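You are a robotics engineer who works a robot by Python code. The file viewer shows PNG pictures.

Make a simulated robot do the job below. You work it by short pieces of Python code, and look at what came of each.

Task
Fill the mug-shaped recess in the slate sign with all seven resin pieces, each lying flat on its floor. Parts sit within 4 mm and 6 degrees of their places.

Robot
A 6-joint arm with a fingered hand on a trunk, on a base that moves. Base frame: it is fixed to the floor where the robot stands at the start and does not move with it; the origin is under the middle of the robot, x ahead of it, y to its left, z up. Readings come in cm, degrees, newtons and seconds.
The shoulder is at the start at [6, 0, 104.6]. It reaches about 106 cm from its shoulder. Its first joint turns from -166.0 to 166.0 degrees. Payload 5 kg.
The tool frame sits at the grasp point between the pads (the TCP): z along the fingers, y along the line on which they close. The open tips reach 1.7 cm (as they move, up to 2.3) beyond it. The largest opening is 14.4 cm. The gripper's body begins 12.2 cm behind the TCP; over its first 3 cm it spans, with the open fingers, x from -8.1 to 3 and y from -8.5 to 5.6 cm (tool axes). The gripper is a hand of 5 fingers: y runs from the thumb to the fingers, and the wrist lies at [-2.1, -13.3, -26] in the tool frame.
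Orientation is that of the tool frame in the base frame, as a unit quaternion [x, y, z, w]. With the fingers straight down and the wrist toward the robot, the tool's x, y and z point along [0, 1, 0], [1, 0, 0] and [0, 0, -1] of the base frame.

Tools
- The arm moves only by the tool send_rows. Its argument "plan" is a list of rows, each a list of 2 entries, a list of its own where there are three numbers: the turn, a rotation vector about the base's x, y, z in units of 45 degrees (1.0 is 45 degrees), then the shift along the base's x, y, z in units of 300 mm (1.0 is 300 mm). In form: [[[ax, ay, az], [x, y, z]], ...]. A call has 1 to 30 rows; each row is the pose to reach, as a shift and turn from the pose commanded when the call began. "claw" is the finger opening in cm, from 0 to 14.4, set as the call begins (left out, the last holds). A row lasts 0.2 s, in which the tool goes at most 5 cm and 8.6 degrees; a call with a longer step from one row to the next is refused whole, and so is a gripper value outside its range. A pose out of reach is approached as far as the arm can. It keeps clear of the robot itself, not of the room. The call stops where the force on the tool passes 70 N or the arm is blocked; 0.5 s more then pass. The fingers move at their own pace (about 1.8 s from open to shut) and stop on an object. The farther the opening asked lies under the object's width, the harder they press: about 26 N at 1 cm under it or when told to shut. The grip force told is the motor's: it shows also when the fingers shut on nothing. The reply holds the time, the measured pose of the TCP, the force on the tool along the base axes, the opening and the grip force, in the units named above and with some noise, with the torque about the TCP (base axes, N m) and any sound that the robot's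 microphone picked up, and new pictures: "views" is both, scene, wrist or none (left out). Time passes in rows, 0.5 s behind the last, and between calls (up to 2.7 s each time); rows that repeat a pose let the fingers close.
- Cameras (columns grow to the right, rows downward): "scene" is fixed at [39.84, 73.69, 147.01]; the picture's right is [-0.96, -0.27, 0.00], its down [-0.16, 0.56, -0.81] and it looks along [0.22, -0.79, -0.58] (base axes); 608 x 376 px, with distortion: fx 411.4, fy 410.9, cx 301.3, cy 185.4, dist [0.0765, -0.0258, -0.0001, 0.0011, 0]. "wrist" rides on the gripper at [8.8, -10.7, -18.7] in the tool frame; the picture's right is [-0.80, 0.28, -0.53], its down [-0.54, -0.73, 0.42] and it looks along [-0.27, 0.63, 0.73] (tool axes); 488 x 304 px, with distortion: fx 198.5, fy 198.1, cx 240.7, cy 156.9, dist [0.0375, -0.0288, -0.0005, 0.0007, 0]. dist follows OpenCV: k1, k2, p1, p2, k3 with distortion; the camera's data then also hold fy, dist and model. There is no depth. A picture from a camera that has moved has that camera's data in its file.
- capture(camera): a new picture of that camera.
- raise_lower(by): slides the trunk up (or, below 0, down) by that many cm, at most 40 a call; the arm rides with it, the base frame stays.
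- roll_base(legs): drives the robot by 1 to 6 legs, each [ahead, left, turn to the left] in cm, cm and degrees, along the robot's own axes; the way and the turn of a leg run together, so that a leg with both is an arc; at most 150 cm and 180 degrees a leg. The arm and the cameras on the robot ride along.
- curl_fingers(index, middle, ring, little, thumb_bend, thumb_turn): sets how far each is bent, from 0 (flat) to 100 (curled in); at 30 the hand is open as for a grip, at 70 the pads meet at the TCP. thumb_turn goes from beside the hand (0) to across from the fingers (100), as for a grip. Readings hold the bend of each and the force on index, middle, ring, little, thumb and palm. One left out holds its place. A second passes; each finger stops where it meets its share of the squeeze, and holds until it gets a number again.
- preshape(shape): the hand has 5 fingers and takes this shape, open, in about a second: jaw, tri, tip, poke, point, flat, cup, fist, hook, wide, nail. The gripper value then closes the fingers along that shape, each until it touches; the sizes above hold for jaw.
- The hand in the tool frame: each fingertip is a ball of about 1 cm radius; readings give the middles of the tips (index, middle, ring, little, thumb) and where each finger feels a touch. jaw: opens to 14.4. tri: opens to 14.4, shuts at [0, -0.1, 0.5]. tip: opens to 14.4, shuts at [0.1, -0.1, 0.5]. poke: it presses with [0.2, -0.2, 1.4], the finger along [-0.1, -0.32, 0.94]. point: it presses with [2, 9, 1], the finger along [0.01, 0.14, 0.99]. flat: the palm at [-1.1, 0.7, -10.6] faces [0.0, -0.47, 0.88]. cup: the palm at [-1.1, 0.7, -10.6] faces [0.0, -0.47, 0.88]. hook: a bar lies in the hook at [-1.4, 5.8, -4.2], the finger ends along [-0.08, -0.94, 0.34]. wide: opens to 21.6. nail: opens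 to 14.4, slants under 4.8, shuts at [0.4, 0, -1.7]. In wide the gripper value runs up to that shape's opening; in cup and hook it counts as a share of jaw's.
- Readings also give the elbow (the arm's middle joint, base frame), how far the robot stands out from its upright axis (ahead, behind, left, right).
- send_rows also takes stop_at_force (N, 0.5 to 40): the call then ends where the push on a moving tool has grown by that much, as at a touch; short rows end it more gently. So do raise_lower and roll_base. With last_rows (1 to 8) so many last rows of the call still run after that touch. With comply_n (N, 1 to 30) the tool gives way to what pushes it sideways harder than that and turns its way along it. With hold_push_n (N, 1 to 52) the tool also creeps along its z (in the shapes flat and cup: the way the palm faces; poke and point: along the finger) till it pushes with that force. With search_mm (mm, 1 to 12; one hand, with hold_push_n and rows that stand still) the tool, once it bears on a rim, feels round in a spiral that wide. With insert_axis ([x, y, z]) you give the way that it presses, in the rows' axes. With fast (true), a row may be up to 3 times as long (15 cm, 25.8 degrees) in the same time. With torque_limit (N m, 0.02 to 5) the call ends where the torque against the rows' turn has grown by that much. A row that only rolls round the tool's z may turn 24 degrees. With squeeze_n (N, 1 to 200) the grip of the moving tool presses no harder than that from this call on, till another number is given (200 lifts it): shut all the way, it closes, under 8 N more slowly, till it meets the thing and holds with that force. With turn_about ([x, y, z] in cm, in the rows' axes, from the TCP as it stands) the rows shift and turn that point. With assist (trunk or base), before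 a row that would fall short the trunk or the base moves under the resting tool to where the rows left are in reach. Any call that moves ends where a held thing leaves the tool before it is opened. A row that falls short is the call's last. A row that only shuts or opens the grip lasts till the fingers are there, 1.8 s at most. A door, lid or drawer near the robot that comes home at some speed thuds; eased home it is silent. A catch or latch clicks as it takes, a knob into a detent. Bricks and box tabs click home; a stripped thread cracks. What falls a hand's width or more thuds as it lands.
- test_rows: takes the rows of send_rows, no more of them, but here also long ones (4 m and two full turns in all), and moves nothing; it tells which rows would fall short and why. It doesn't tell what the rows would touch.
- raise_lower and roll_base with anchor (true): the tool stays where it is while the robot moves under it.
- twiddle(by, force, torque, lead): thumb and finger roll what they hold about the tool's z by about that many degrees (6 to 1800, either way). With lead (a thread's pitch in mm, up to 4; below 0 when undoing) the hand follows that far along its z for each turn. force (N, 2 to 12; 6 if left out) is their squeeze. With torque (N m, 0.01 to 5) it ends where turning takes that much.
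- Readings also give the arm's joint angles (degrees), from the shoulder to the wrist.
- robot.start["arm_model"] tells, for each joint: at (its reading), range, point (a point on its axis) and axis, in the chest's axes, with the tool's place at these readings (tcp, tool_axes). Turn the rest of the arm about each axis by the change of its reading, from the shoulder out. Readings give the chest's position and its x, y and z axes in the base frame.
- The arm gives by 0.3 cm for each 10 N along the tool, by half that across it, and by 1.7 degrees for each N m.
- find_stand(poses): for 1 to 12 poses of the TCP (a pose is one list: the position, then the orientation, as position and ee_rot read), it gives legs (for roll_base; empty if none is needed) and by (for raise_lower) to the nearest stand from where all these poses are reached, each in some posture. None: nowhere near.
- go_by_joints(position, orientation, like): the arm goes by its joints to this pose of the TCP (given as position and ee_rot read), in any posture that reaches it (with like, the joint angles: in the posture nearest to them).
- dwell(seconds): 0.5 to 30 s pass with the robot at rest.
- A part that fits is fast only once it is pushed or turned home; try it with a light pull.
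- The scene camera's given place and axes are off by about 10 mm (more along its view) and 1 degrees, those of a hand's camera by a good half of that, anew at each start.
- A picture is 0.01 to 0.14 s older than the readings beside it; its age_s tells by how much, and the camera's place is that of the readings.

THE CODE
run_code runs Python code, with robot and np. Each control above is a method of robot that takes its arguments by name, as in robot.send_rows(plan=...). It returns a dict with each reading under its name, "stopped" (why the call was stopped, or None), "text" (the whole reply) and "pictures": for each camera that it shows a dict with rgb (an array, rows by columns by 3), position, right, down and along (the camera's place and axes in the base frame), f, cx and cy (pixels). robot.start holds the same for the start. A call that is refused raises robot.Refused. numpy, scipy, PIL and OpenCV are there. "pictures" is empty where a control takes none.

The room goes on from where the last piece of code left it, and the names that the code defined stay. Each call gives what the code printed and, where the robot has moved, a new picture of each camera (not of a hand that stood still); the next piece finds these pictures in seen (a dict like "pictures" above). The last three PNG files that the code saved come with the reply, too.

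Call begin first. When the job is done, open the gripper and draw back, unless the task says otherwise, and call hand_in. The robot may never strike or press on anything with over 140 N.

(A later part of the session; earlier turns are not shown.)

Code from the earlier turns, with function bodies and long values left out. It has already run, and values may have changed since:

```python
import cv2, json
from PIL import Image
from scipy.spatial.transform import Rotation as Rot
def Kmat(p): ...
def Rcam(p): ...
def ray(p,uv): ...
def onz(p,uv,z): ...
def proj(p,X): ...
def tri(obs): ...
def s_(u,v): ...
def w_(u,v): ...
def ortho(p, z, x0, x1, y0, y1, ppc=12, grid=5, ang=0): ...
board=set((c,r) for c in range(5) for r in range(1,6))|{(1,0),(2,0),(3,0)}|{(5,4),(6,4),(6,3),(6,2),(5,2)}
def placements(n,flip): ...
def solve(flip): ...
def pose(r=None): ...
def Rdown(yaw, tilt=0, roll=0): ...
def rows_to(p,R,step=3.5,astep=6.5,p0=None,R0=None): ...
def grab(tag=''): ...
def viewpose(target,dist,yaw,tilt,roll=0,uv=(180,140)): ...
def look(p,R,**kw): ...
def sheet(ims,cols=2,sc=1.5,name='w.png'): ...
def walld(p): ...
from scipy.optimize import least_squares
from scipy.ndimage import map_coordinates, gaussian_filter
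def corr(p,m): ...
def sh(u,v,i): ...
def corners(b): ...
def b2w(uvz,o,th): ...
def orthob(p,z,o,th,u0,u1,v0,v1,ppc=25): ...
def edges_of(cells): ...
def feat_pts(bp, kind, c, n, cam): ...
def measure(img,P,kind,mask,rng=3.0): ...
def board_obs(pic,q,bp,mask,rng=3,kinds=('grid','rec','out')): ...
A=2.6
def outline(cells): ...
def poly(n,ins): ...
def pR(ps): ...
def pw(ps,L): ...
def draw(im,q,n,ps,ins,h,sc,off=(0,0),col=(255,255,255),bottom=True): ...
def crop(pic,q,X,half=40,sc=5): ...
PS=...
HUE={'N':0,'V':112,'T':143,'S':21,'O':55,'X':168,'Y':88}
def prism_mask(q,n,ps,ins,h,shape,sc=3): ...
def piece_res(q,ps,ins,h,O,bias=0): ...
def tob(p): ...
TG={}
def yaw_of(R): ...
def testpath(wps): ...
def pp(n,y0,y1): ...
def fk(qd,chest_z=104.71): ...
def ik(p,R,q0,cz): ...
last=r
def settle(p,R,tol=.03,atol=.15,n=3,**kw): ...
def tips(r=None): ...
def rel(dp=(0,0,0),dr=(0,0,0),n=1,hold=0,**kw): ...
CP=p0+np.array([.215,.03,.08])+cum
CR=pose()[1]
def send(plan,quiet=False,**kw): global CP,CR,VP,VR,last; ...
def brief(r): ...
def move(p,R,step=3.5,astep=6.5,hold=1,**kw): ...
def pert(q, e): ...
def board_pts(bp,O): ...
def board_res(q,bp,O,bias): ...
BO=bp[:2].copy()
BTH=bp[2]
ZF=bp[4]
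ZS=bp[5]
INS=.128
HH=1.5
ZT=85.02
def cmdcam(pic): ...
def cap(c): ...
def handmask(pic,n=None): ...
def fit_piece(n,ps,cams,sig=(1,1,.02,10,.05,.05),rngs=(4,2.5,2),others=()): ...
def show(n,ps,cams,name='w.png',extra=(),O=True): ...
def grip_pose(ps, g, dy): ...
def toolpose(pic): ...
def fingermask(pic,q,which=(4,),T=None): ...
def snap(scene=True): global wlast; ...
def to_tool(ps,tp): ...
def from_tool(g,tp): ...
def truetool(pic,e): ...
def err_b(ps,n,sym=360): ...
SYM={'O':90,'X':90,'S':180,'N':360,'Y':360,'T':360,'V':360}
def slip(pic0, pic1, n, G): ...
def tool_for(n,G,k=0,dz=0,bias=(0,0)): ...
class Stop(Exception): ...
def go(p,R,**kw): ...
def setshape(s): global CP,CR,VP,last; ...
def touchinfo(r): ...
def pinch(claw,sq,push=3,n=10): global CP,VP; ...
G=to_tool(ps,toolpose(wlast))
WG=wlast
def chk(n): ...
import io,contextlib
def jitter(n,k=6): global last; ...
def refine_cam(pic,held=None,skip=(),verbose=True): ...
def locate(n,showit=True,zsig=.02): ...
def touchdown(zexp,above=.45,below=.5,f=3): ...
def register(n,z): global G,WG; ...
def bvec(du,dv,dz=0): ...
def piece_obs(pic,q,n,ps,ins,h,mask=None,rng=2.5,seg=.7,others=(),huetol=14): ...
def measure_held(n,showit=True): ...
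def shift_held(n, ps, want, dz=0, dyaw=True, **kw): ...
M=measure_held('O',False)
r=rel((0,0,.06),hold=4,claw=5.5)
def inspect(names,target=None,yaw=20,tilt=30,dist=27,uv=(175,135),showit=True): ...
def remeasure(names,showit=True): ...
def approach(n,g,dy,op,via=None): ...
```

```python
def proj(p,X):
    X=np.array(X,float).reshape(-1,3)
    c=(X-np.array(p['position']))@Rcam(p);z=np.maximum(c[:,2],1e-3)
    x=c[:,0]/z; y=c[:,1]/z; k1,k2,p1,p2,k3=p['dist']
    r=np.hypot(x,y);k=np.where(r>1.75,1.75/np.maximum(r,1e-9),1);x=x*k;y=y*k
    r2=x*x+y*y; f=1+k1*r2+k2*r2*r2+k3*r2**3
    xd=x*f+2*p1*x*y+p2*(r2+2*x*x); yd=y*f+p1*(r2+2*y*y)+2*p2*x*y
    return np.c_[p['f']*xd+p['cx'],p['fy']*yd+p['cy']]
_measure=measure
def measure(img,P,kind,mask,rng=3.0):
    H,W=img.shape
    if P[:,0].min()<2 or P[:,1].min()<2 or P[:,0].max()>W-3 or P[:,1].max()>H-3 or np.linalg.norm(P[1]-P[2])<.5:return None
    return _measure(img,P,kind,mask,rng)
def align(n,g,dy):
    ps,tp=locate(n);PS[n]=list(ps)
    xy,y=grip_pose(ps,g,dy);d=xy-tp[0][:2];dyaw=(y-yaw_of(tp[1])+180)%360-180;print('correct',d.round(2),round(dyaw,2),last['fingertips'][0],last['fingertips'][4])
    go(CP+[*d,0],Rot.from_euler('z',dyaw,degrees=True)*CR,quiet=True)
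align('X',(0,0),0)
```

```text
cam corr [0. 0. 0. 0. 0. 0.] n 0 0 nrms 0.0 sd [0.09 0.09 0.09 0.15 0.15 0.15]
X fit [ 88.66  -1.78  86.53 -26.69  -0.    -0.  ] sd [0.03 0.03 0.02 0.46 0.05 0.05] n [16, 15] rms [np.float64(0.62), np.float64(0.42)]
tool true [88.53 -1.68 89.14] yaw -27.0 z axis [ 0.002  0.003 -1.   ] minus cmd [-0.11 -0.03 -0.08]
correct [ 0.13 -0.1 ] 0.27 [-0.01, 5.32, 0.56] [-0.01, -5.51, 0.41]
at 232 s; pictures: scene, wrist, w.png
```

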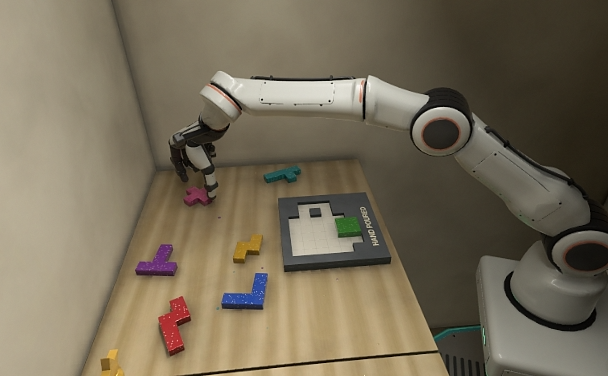

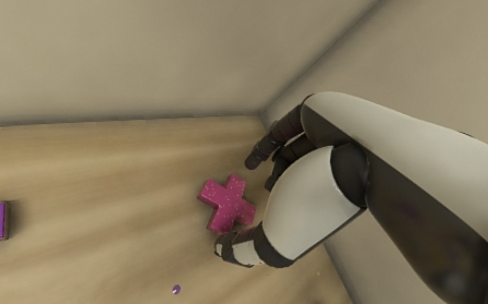

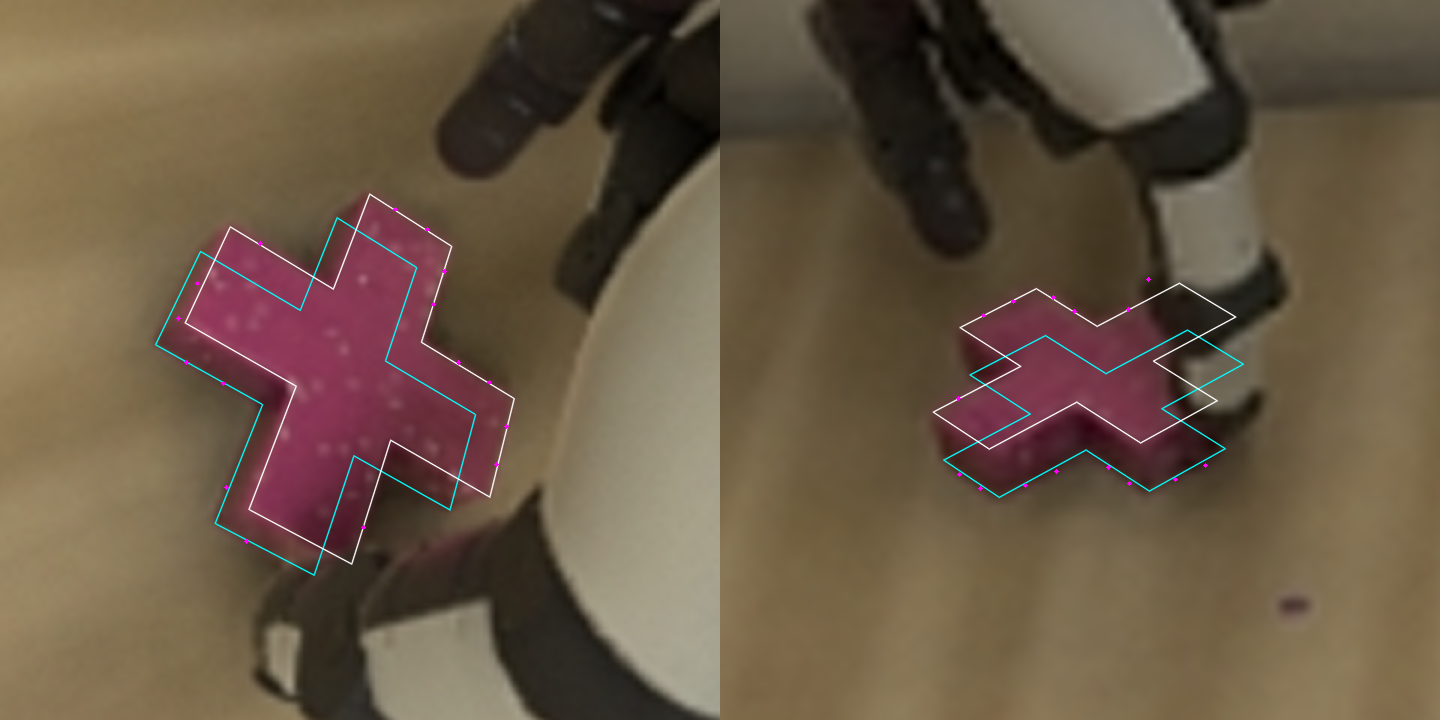

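```python
def fit_piece(n,ps,cams,sig=(1,1,.02,10,.05,.05),rngs=(4,2.5,2),others=()):
    ps0=np.array(ps,float);ps=ps0.copy();sig=np.array(sig)
    for k,rg in enumerate(rngs):
        O=[piece_obs(p,q,n,ps,INS,HH,m,rg,others=others) for p,q,m in cams]
        def rs(x,rob):
            r=np.concatenate([piece_res(c[1],x,INS,HH,o)/.35 for c,o in zip(cams,O)])
            r=np.sign(r)*(np.sqrt(2*(np.sqrt(1+r*r)-1)) if not rob else 1.2*np.sqrt(np.log1p((r/1.2)**2)))
            return np.r_[r,(x-ps0)/sig]
        f=least_squares(rs,ps,args=(False,));ps=f.x
        if k==len(rngs)-1: f=least_squares(rs,ps,args=(True,));ps=f.x
    sd=np.sqrt(np.diag(np.linalg.inv(f.jac.T@f.jac)))
    print(n,'fit',ps.round(2),'sd',sd.round(2),'n',[len(o) for o in O],'med',[float(np.median(abs(piece_res(c[1],ps,INS,HH,o))).round(2)) if o else 0 for c,o in zip(cams,O)])
    fit_piece.O=O
    return ps
def register(n,z):
    global G,WG
    cams=snap();q,e=refine_cam(wlast,skip=(n,));cams[0]=(wlast,q,cams[0][2])
    p0=np.array(PS[n]);p0[2]=z;oth=[(k,v) for k,v in PS.items() if k!=n]
    fit_piece(n,p0,cams[1:],sig=(1,1,.02,10,.1,.1),others=oth)
    ps=fit_piece(n,p0,cams[:1],sig=(1,1,.02,10,.1,.1),others=oth);G=to_tool(ps,truetool(wlast,e));WG=wlast;print('G',G[0]);show(n,ps,cams[:1])
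    return ps
def grab(n,w,sq=4.5):
    r=touchdown(ZT+1.72)
    if abs(r['position'][2]-ZT-1.72)>.3: raise Stop('contact height')
    r=pinch(max(0,w-2),sq,3);touchinfo(r);ps=register(n,ZT+HH)
    r=rel((0,0,1.0),n=3,hold=2);chk(n)
grab('X',7.55)
```

```text
t 236.0 p [88.75 -1.71 86.78] cmd [88.76 -1.77 86.78] yaw -26.5/-26.7 F [-0.8, -1.1, 1.9] open 9.06 gf 0.1 ff 1.8 0.1 stop stopped in row 10: the force on the tool changed by as much  
contact at 86.78, expected 86.74 [[0.43, 5.89, 1.81], None, None, None, None] [1.8, 0.0, 0.0, 0.0, 0.1, 0.0]
t 238.7 p [88.69 -1.74 86.73] cmd [88.76 -1.77 86.78] yaw -26.7/-26.7 F [0.31, 0.08, 2.92] open 7.29 gf 4.5 ff 5.9 5.7 stop  
   tool z 86.69 (read 86.73) tips [[-0.01, 4.84, 0.47], [0.01, -4.66, 0.38]] tip heights [1.212 1.284] touch [[0.07, 4.36, 0.88], None, None, None, [0.13, -4.01, 0.8]] F [0.31, 0.08, 2.92] [5.9, 0.0, 0.0, 0.0, 5.7, 0.2]
cam corr [0. 0. 0. 0. 0. 0.] n 0 0 nrms 0.0 sd [0.09 0.09 0.09 0.15 0.15 0.15]
X fit [ 88.74  -1.84  86.52 -27.64  -0.01  -0.01] sd [0.08 0.06 0.02 1.14 0.1  0.1 ] n [11] med [0.15]
X fit [ 88.89  -1.91  86.52 -25.94  -0.    -0.01] sd [0.03 0.05 0.02 0.62 0.1  0.1 ] n [11] med [0.17]
G [-0.145  0.193  0.172]
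t 239.8 p [88.63 -1.75 87.51] cmd [88.73 -1.76 87.6 ] yaw -26.6/-26.7 F [0.42, -0.11, -0.28] open 7.3 gf 4.5 ff 4.1 4.0 stop  
slip px [-0.12  0.3  -0.16] ncc 0.9
    7.3 4.5 [0.0, 4.83, 0.56] [0.01, -4.66, 0.38] [[-0.02, 4.03, 0.58], None, None, None, [-0.04, -3.71, 0.38]]
at 240 s; pictures: scene, wrist, w.png
```

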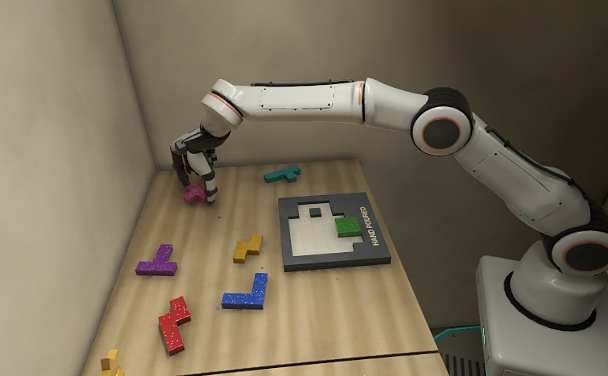

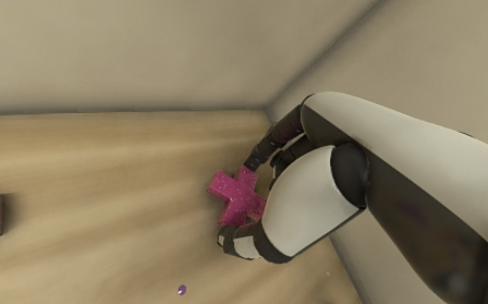

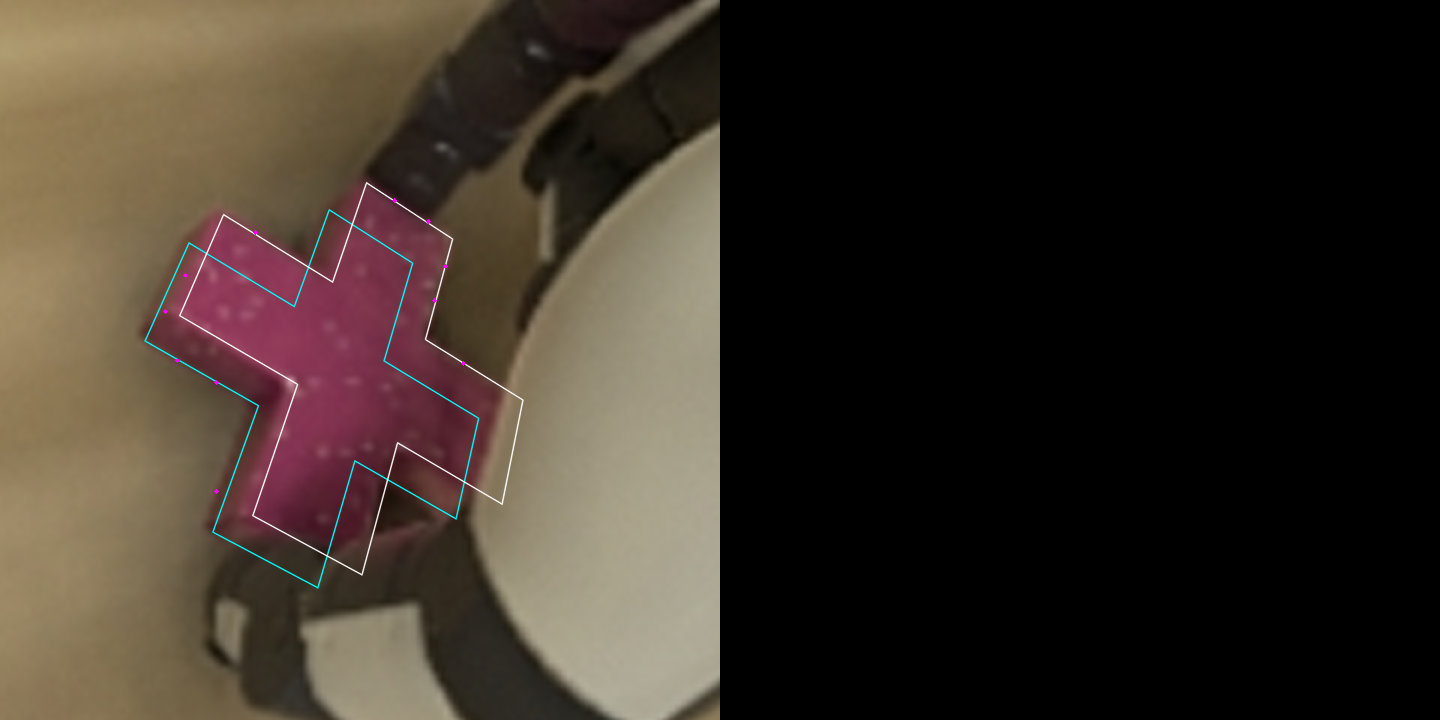

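```python
def kfor(n,yaw):
    # symmetry turn of the target for a wanted tool yaw
    best=min(range(0,360,SYM[n]),key=lambda k:abs((yaw_of(tool_for(n,G,k)[1])-yaw+180)%360-180));return best
def level(R): return Rdown(yaw_of(R))
go([76,-1,CP[2]],Rdown(-45),step=1.5,astep=2.5,quiet=True);chk('X')
go([74,-1,90.3],Rdown(-48),step=.8,astep=2.5,quiet=True)
k=kfor('X',-69);p,R=tool_for('X',G,k,2.1);print(k,p,yaw_of(R))
go(p,level(R),step=1.5,astep=2.5,hold=2);M=measure_held('X')
```

```text
slip px [-0.29  0.15 -0.1 ] ncc 0.72
    7.29 4.7 [0.0, 4.83, 0.56] [0.07, -4.68, 0.45] [[-0.05, 4.07, 0.59], None, None, None, [-0.02, -3.74, 0.37]]
0 [54.745  0.525 90.166] -69.58786720501843
t 246.7 p [54.59  0.47 90.11] cmd [54.68  0.5  90.14] yaw -69.5/-69.6 F [-0.68, 0.0, -0.51] open 7.29 gf 4.3 ff 4.2 4.2 stop  
cam corr [-0.02  0.14  0.01 -0.12 -0.01 -0.06] n 56 35 nrms 0.72 sd [0.01 0.01 0.01 0.08 0.08 0.04]
Traceback (most recent call last):
  File "code43", line 9, in <module>
    go(p,level(R),step=1.5,astep=2.5,hold=2);M=measure_held('X')
                                               ~~~~~~~~~~~~^^^^^
  File "code38", line 48, in measure_held
    cams=snap();q,e=refine_cam(wlast,(n,from_tool(G,toolpose(wlast))));slip(WG,wlast,n,G)
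                                                                       ~~~~^^^^^^^^^^^^^^
  File "code26", line 22, in slip
    q=corr(pic0,mw);ps=from_tool(G,toolpose(pic0));m=prism_mask(q,n,ps,INS+.25,0,(304,488),1)&(1-fingermask(pic0,q))
                                                                                                 ~~~~~~~~~~^^^^^^^^
  File "code25", line 13, in fingermask
    cv2.circle(m,tuple(np.round(uv*8).astype(int)),int(8*q['f']*1.05/d),1,-1,8,3)
    ~~~~~~~~~~^^^^^^^^^^^^^^^^^^^^^^^^^^^^^^^^^^^^^^^^^^^^^^^^^^^^^^^^^^^^^^^^^^^
cv2.error: OpenCV(4.12.0) /io/opencv/modules/imgproc/src/drawing.cpp:1912: error: (-215:Assertion failed) radius >= 0 && thickness <= MAX_THICKNESS && 0 <= shift && shift <= XY_SHIFT in function 'circle'
at 247 s; pictures: scene, wrist
```

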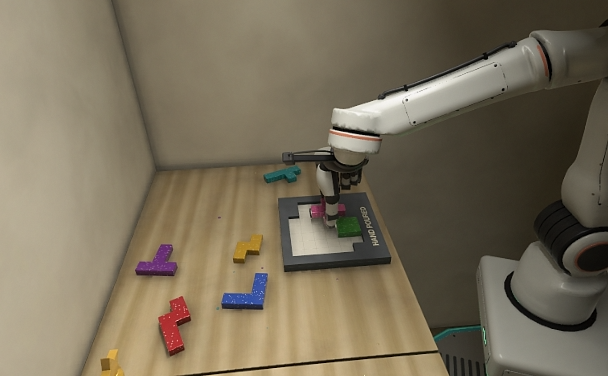

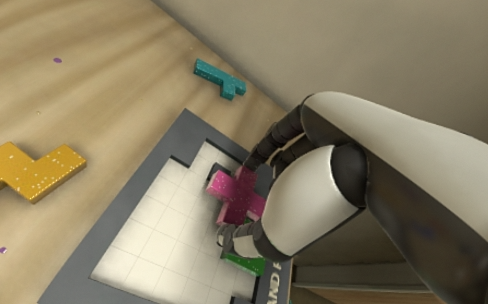

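```python
def fingermask(pic,q,which=(4,),T=None):
    T=np.array(T if T is not None else last['fingertips']);p,R=toolpose(pic if pic['rgb'].shape[0]==304 else wlast)
    m=np.zeros(pic['rgb'].shape[:2],np.uint8)
    for k in which:
        sg=-1 if k==4 else 1;t=T[k]
        ch=[t,t+[0,sg*1.4,-2.2],np.array([0,sg*(4.2+.45*abs(t[1])),-5.0]),np.array([0,sg*5.5,-9])]
        for a,b in zip(ch[:-1],ch[1:]):
            for f_ in np.linspace(0,1,8):
                X=p+R.apply(a+(b-a)*f_);d=(X-q['position'])@q['along'];uv=proj(q,X)[0]
                cv2.circle(m,tuple(np.round(uv*8).astype(int)),int(8*q['f']*1.05/d),1,-1,8,3)
    if m.shape[0]==304: cv2.fillPoly(m,[np.array([(262,205),(278,172),(298,150),(300,95),(320,88),(488,130),(488,304),(410,304),(368,215),(280,252),(258,238)])],1)
    return m
M=measure_held('X')
```

```text
cam corr [-0.02  0.14  0.01 -0.12 -0.01 -0.05] n 56 36 nrms 0.84 sd [0.01 0.01 0.01 0.08 0.08 0.04]
slip px [-0.37  0.15  0.36] ncc 0.51
held err (u,v,z,yaw,rx,ry) [-0.03 -0.09  2.09  0.02 -0.11  0.24] tool-cmd [-0.03  0.02  0.02]
 wrist [-0.12  0.13  2.1  -1.22 -0.14  0.24] 12  scene [-0.06 -0.05  2.09 -0.99 -0.12  0.24] 7  both  [-0.19  0.15  2.2  -0.91 -0.49 -0.28]
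at 247 s; pictures: w.png
```

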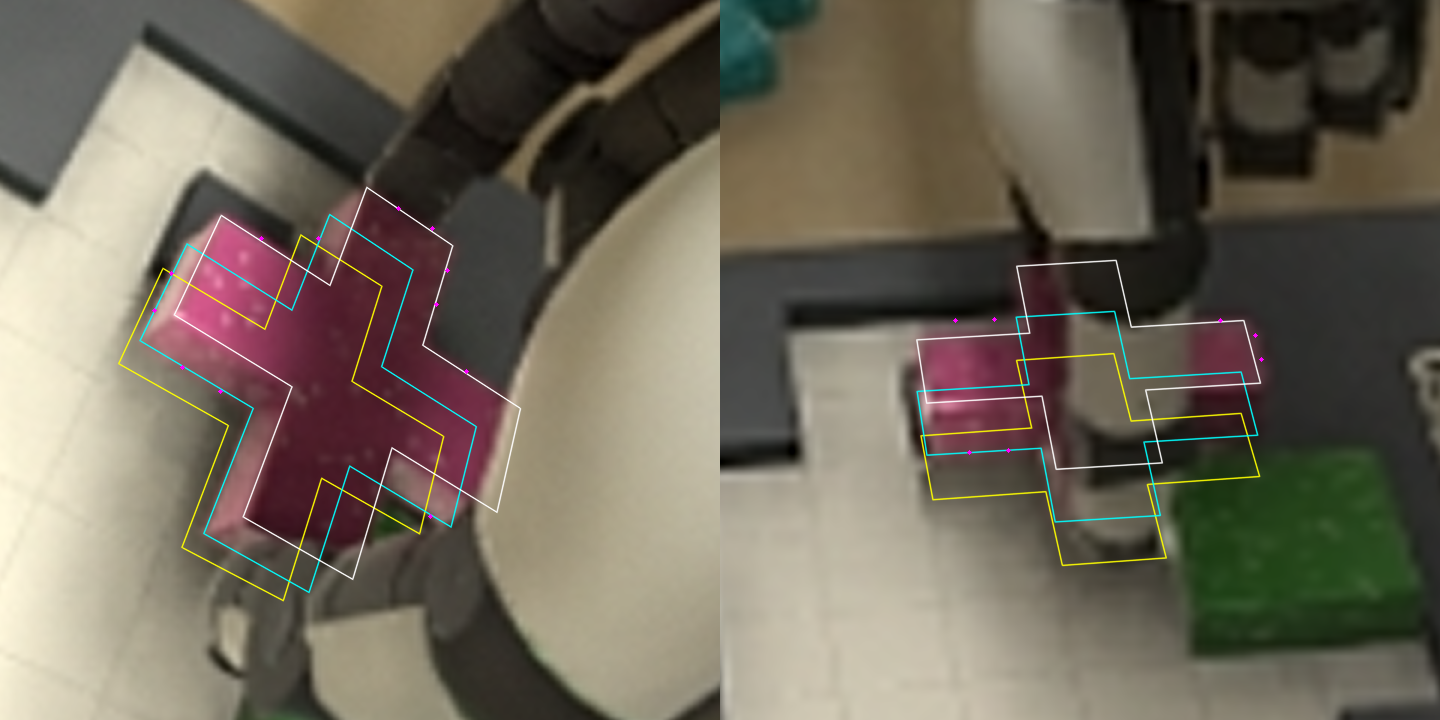

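```python
def setG(ps):
    global G
    q,e=refine_cam(wlast,(CUR,ps),verbose=False);G=to_tool(ps,truetool(wlast,e));print('G',G[0])
CUR='X';setG(M[1])
r=shift_held('X',M[1],(-0.04,0.02,0),dz=0,step=.5)
r=move(CP+[0,0,-1.1],CR,step=.15,stop_at_force=2.5)
M=measure_held('X')
```

```text
G [0.075 0.106 0.167]
t 247.4 p [54.68  0.37 90.18] cmd [54.63  0.38 90.15] yaw -68.6/-68.4 F [0.3, -0.7, -0.5] open 7.29 gf 4.5 ff 4.1 4.2 stop  
t 249.4 p [54.67  0.51 89.09] cmd [54.64  0.41 89.06] yaw -68.6/-68.4 F [0.4, 0.9, -1.1] open 7.29 gf 4.4 ff 4.1 4.1 stop  
cam corr [-0.03  0.09  0.02 -0.11  0.08 -0.02] n 55 35 nrms 0.73 sd [0.01 0.01 0.01 0.08 0.08 0.03]
slip px [-0.39  0.06  0.66] ncc 0.45
held err (u,v,z,yaw,rx,ry) [-0.12  0.07  1.04 -0.24 -0.24  0.43] tool-cmd [-0.04  0.1   0.04]
 wrist [-0.12  0.05  1.04 -0.54 -0.28  0.44] 12  scene [-0.08 -0.08  1.04 -0.32 -0.24  0.43] 8  both  [-0.17  0.06  1.09 -0.36 -1.21  0.35]
at 249 s; pictures: scene, wrist, w.png
```

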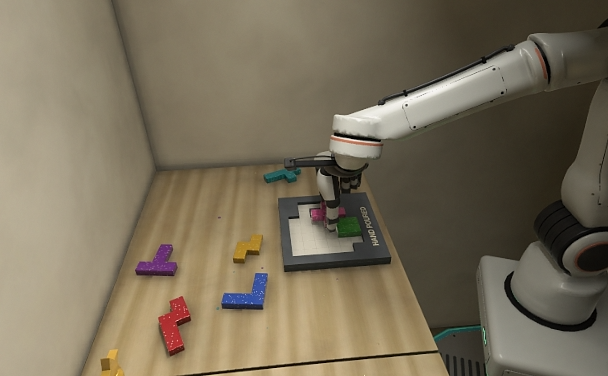

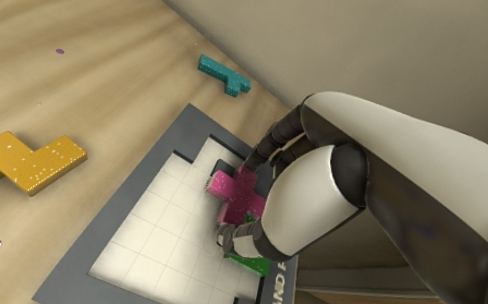

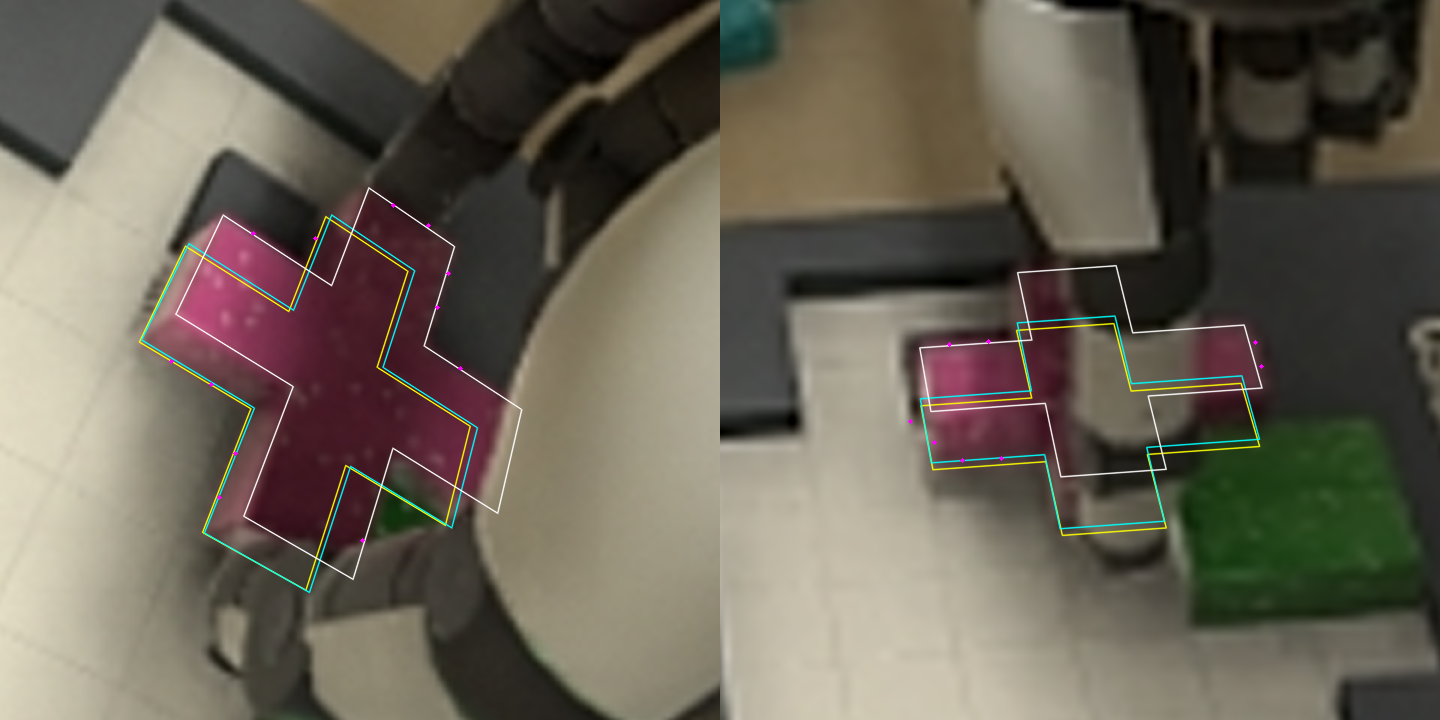

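```python
r=shift_held('X',M[1],(-0.06,0.01,0),dz=0,step=.5,quiet=True);z0=CP[2]
r=move(CP+[0,0,-1.3],CR,step=.08,hold=0,stop_at_force=2);print('went down',z0-CP[2],r.get('touch'))
M=measure_held('X')
```

```text
t 252.7 p [54.75  0.38 88.44] cmd [54.64  0.36 88.44] yaw -68.0/-67.9 F [1.7, 0.0, 0.6] open 7.3 gf 4.6 ff 4.7 4.4 stop stopped in row 11: the force on the tool changed by as much  
went down 0.6271060830598145 [[-0.03, 4.06, 0.58], None, None, None, [0.07, -3.74, 0.51]]
cam corr [-0.06  0.13  0.06 -0.09  0.07 -0.04] n 53 36 nrms 0.81 sd [0.01 0.01 0.01 0.07 0.07 0.03]
slip px [-0.79 -0.26 -1.38] ncc 0.35
held err (u,v,z,yaw,rx,ry) [-0.02  0.03  0.36  0.28 -0.26  0.41] tool-cmd [-0.05  0.04 -0.02]
 wrist [ 0.03 -0.16  0.36  3.27 -0.3   0.43] 11  scene [-0.16 -0.14  0.36  2.09 -0.26  0.42] 8  both  [ 0.02 -0.12  0.33  2.51 -2.24  1.96]
at 253 s; pictures: scene, wrist, w.png
```

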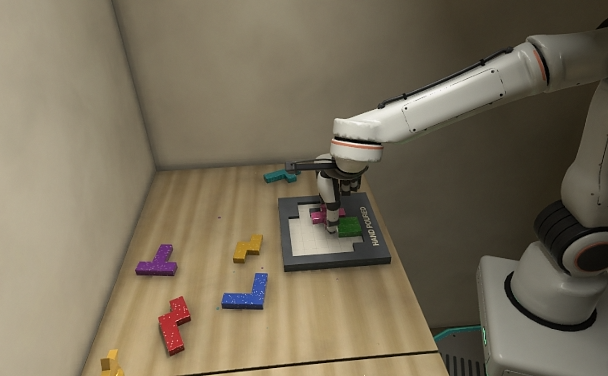

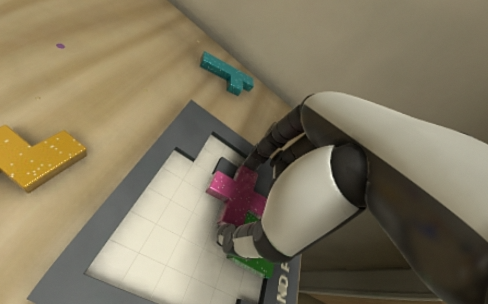

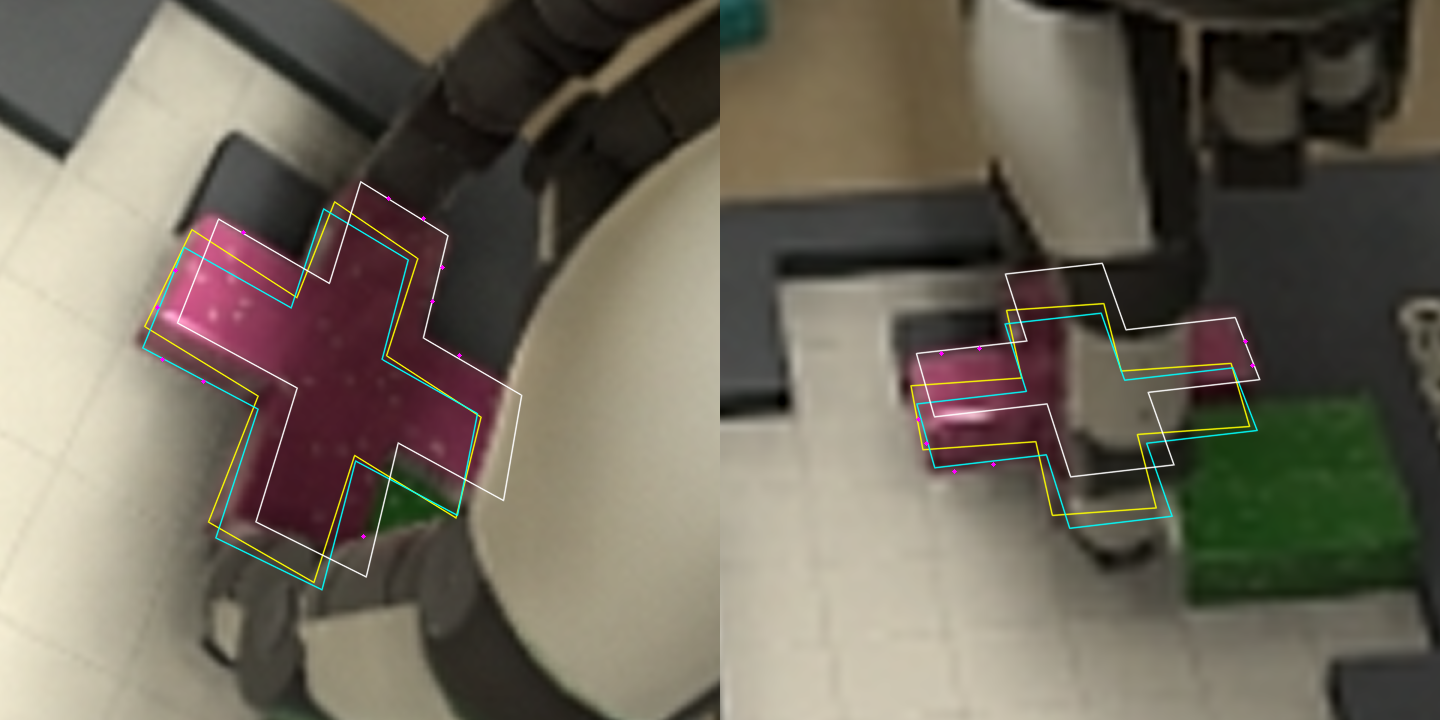

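```python
cams=snap();q,e=refine_cam(wlast,('X',M[0]));cams[0]=(wlast,q,cams[0][2]);oth=[(k,v) for k,v in PS.items() if k!='X']
ax=bvec(-1,0)
for t in (0,4,8):
    p0=np.array(M[0]);p0[4:]=ax[:2]*t
    ps=fit_piece('X',p0,cams,sig=(.3,.3,.08,3,6,6),rngs=(3,2.5,2),others=oth);print(err_b(ps,'X',90).round(2),'tilt about -u',ps[4:]@ax[:2])
show('X',ps,cams)
r=robot.dwell(seconds=1);print(r['mean force'],r['moment'],r.get('touch'),r['finger forces'])
im,off=crop(wlast,q,ps[:3],50,14);Image.fromarray(np.clip((im/255.)**.6*255,0,255).astype(np.uint8)).save('raw.png')
```

```text
cam corr [-0.07  0.13  0.06 -0.09  0.07 -0.04] n 52 36 nrms 0.81 sd [0.01 0.01 0.01 0.07 0.07 0.03]
X fit [ 54.62   0.23  88.26 -67.36  -2.12   3.69] sd [0.04 0.05 0.06 0.85 0.98 1.8 ] n [13, 8] med [0.23, 0.1]
[ 0.04 -0.07  0.36  1.64 -2.12  3.69] tilt about -u 4.202022587891164
X fit [ 54.63   0.24  88.26 -67.65  -2.17   4.24] sd [0.04 0.05 0.06 0.81 0.94 1.76] n [13, 8] med [0.26, 0.13]
[ 0.04 -0.06  0.37  1.35 -2.17  4.24] tilt about -u 4.7395477658902365
X fit [ 54.64   0.24  88.26 -67.81  -2.2    4.6 ] sd [0.04 0.05 0.06 0.79 0.95 1.73] n [13, 8] med [0.27, 0.14]
[ 0.04 -0.05  0.37  1.2  -2.2   4.6 ] tilt about -u 5.080031246112738
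[1.71, 0.9, 0.2] [-0.01, 0.01, -0.02] [[0.03, 4.06, 0.67], None, None, None, [0.08, -3.63, 0.39]] [4.0, 0.0, 0.0, 0.0, 4.6, 0.0]
at 254 s; pictures: scene, wrist, w.png, raw.png
```

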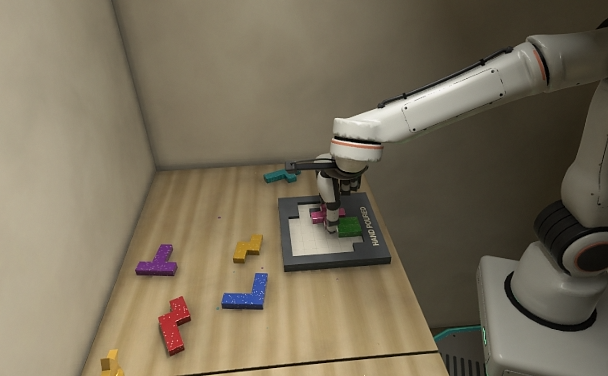

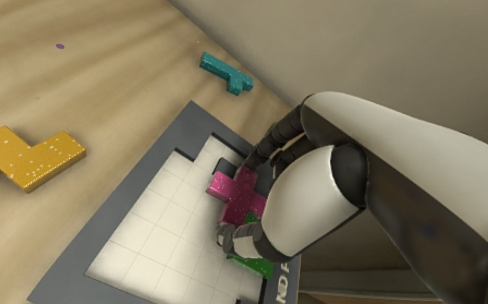

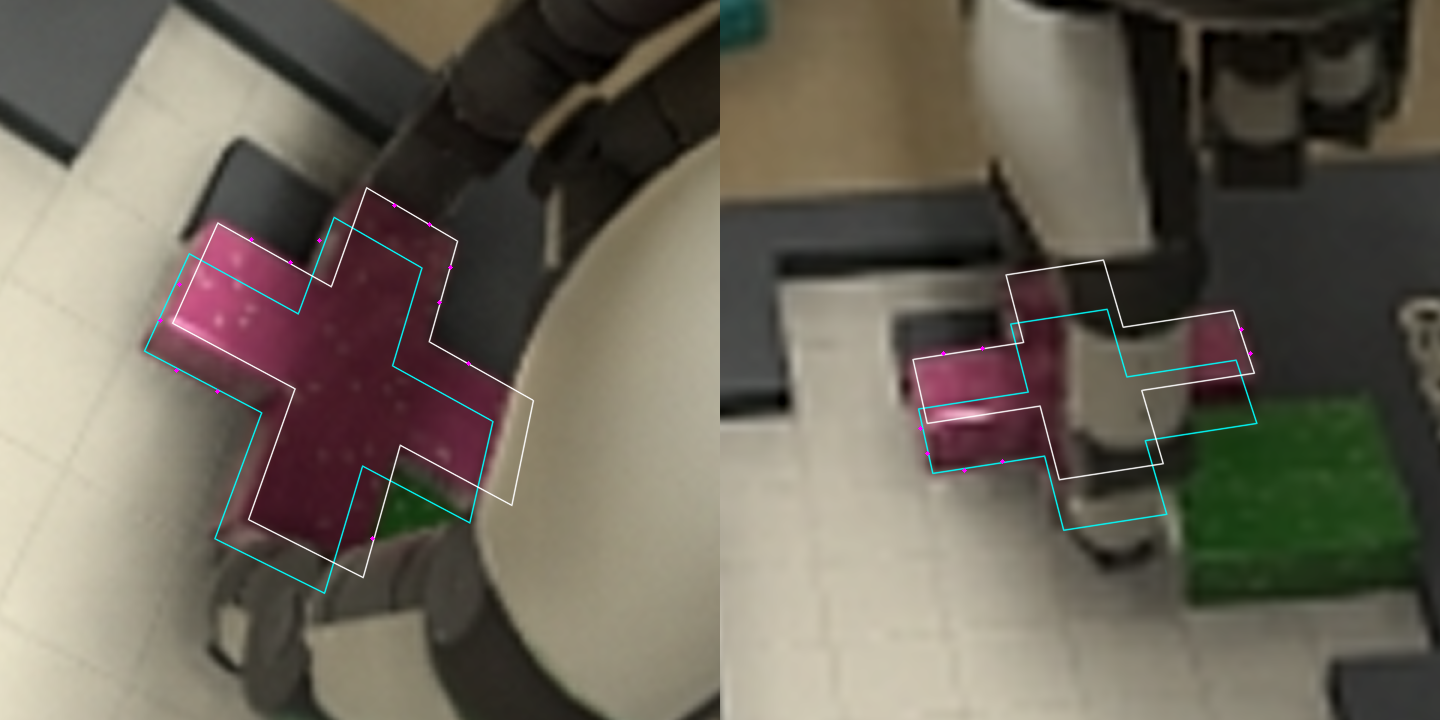

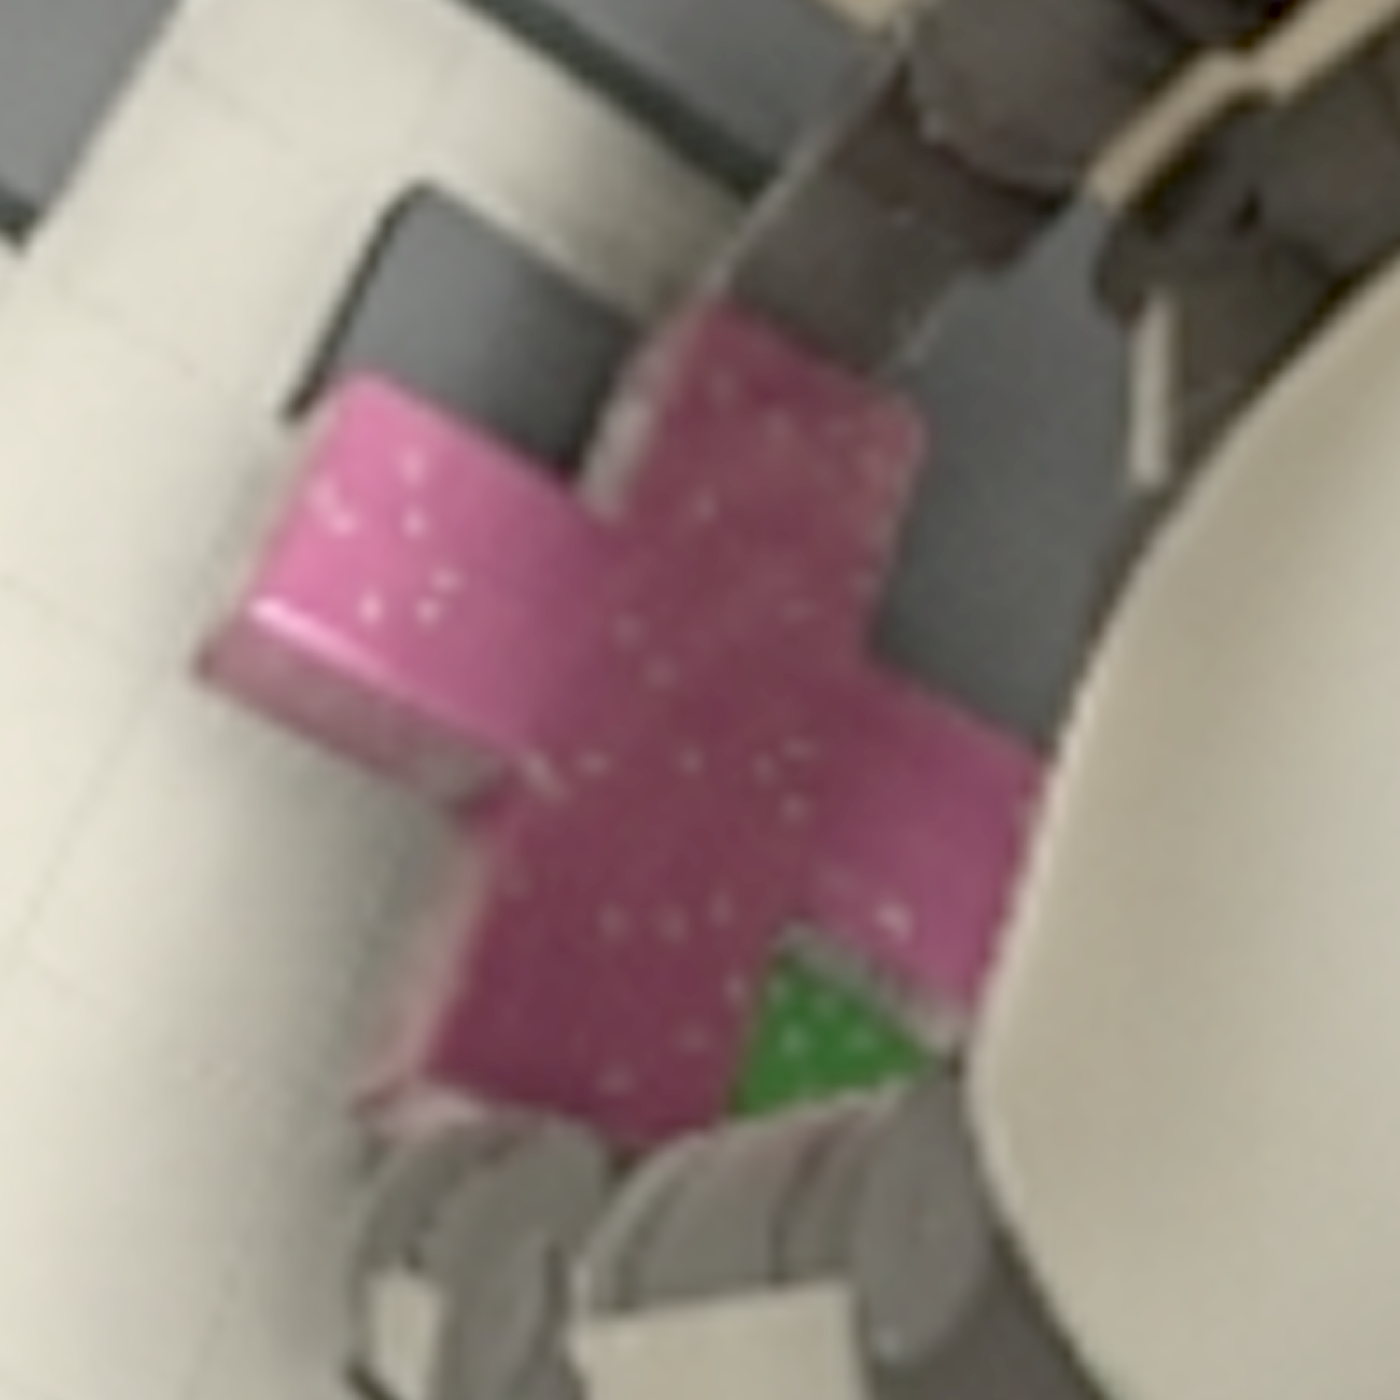

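```python
def Fb(r=None):
    r=r or last;F=np.array(r.get('mean force',r['ft_force']));return np.array([F@bvec(1,0),F@bvec(0,1),F[2]]).round(2)
r=rel(bvec(-.04,.12),(0,0,-1),n=2,hold=4,quiet=True);print(Fb());z0=CP[2]
r=move(CP+[0,0,-.6],CR,step=.07,hold=0,stop_at_force=2);print('went down',z0-CP[2],r.get('touch'))
r=rel(hold=4,quiet=True);print(Fb())
cams=snap();q,e=refine_cam(wlast,('X',M[0]));cams[0]=(wlast,q,cams[0][2]);p0=from_tool(G,truetool(wlast,e));print(err_b(p0,'X',90))
ps=fit_piece('X',p0,cams,sig=(.3,.3,.08,3,6,6),rngs=(3,2.5,2),others=oth);print(err_b(ps,'X',90).round(2),'tilt about -u',ps[4:]@ax[:2]);show('X',ps,cams)
```

```text
[-0.12  0.33 -0.41]
t 257.2 p [54.77  0.57 88.23] cmd [54.76  0.43 88.23] yaw -68.4/-68.8 F [0.1, 0.6, -0.4] open 7.26 gf 4.4 ff 4.4 4.3 stop stopped in row 8: the force on the tool changed by as much a 
went down 0.2022917865710525 [[-0.02, 4.03, 0.54], None, None, None, [0.01, -3.65, 0.43]]
[ 0.05 -0.23 -0.36]
cam corr [-0.12  0.01  0.14 -0.19  0.13 -0.05] n 50 36 nrms 0.75 sd [0.01 0.01 0.01 0.08 0.09 0.03]
[-0.058  0.154  0.086 -0.225 -0.26   0.515]
X fit [ 54.76   0.39  88.02 -69.6   -1.18   2.2 ] sd [0.03 0.06 0.06 0.74 0.96 1.5 ] n [14, 9] med [0.3, 0.24]
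[-0.06  0.11  0.13 -0.6  -1.18  2.2 ] tilt about -u 2.47593039048985
at 259 s; pictures: scene, wrist, w.png
```

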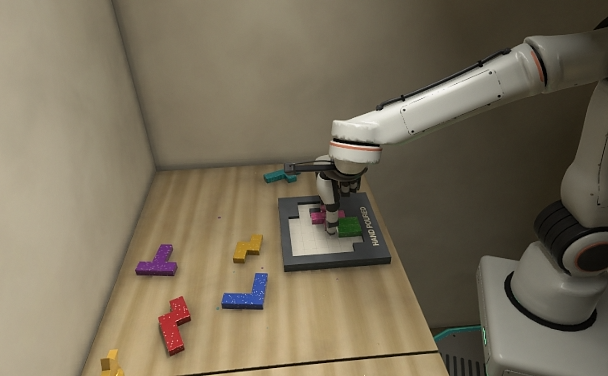

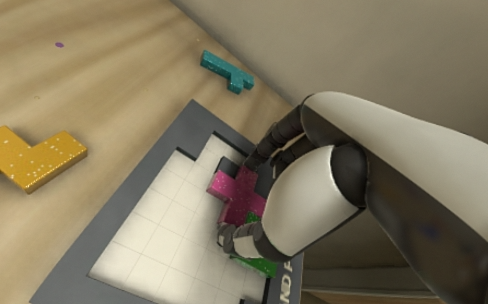

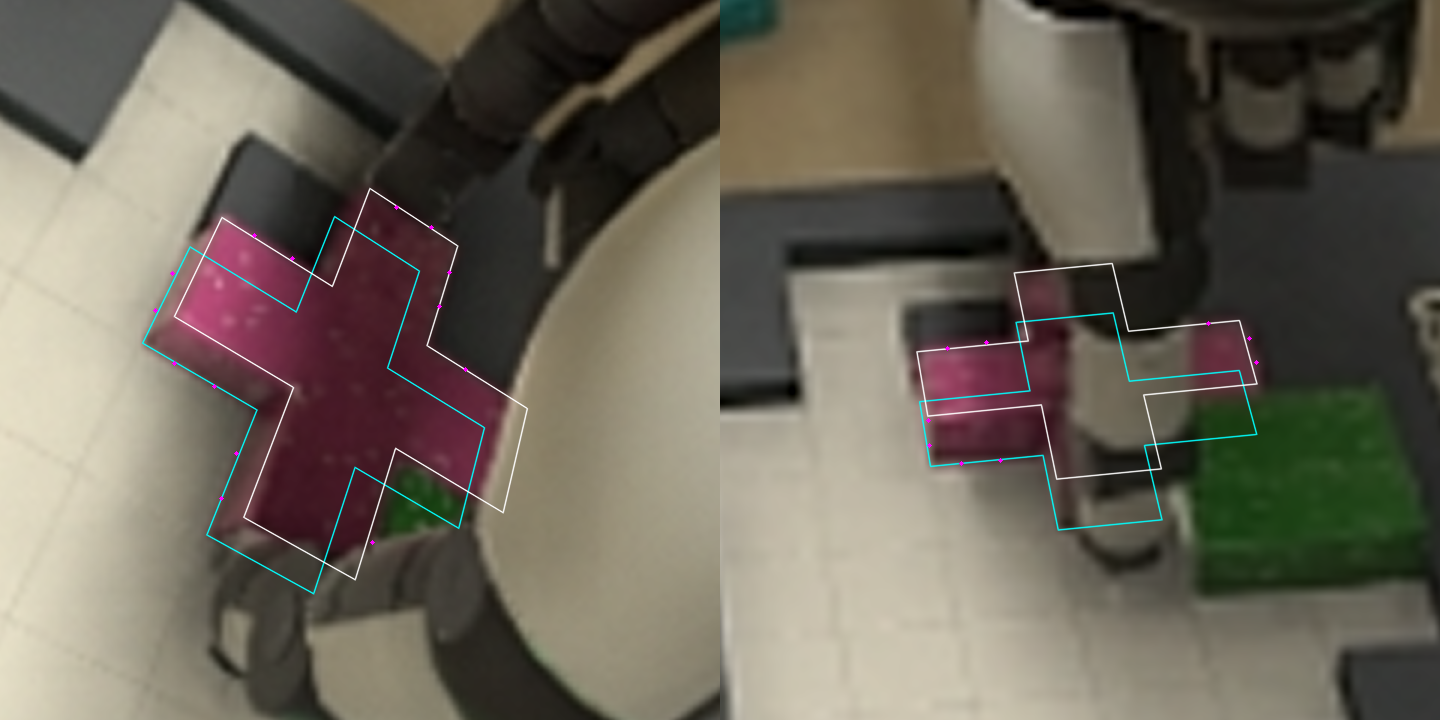

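```python
r=rel(bvec(.08,-.06,-.03),n=2,hold=4,quiet=True);print(Fb())
r=rel(hold=4,claw=8.0);print(Fb(),r.get('touch'))
go(CP+[0,0,2.5],CR,step=.5,quiet=True);go(CP+[0,0,3],CR,quiet=True)
PS['X']=list(TG['X'])
cams=inspect(['X','O'],yaw=-30,tilt=25)
```

```text
[-0.92 -0.1   1.94]
t 261.9 p [54.6   0.21 88.13] cmd [54.73  0.34 88.2 ] yaw -68.4/-68.8 F [0.01, 0.02, 1.66] open 8.06 gf 0.0 ff 0.4 1.0 stop  
[-0.02  0.02  1.66] [[0.37, 5.61, 1.68], None, None, None, [0.62, -5.72, 1.74]]
cam corr [-0.03  0.06  0.01 -0.08 -0.04  0.02] n 73 38 nrms 0.48 sd [0.01 0.01 0.02 0.06 0.07 0.03]
X flat [ 0.06  0.05  0.01  0.53 -0.   -0.  ] [18, 16] [np.float64(0.25), np.float64(0.23)] free [-0.02  0.03  0.12  0.33 -1.97 -1.04]
O flat [ 0.03 -0.04  0.01 -0.93 -0.    0.  ] [12, 21] [np.float64(0.27), np.float64(0.21)] free [-0.03 -0.02  0.09 -0.84 -1.19  1.05]
at 267 s; pictures: scene, wrist, raw.png, w.png
```

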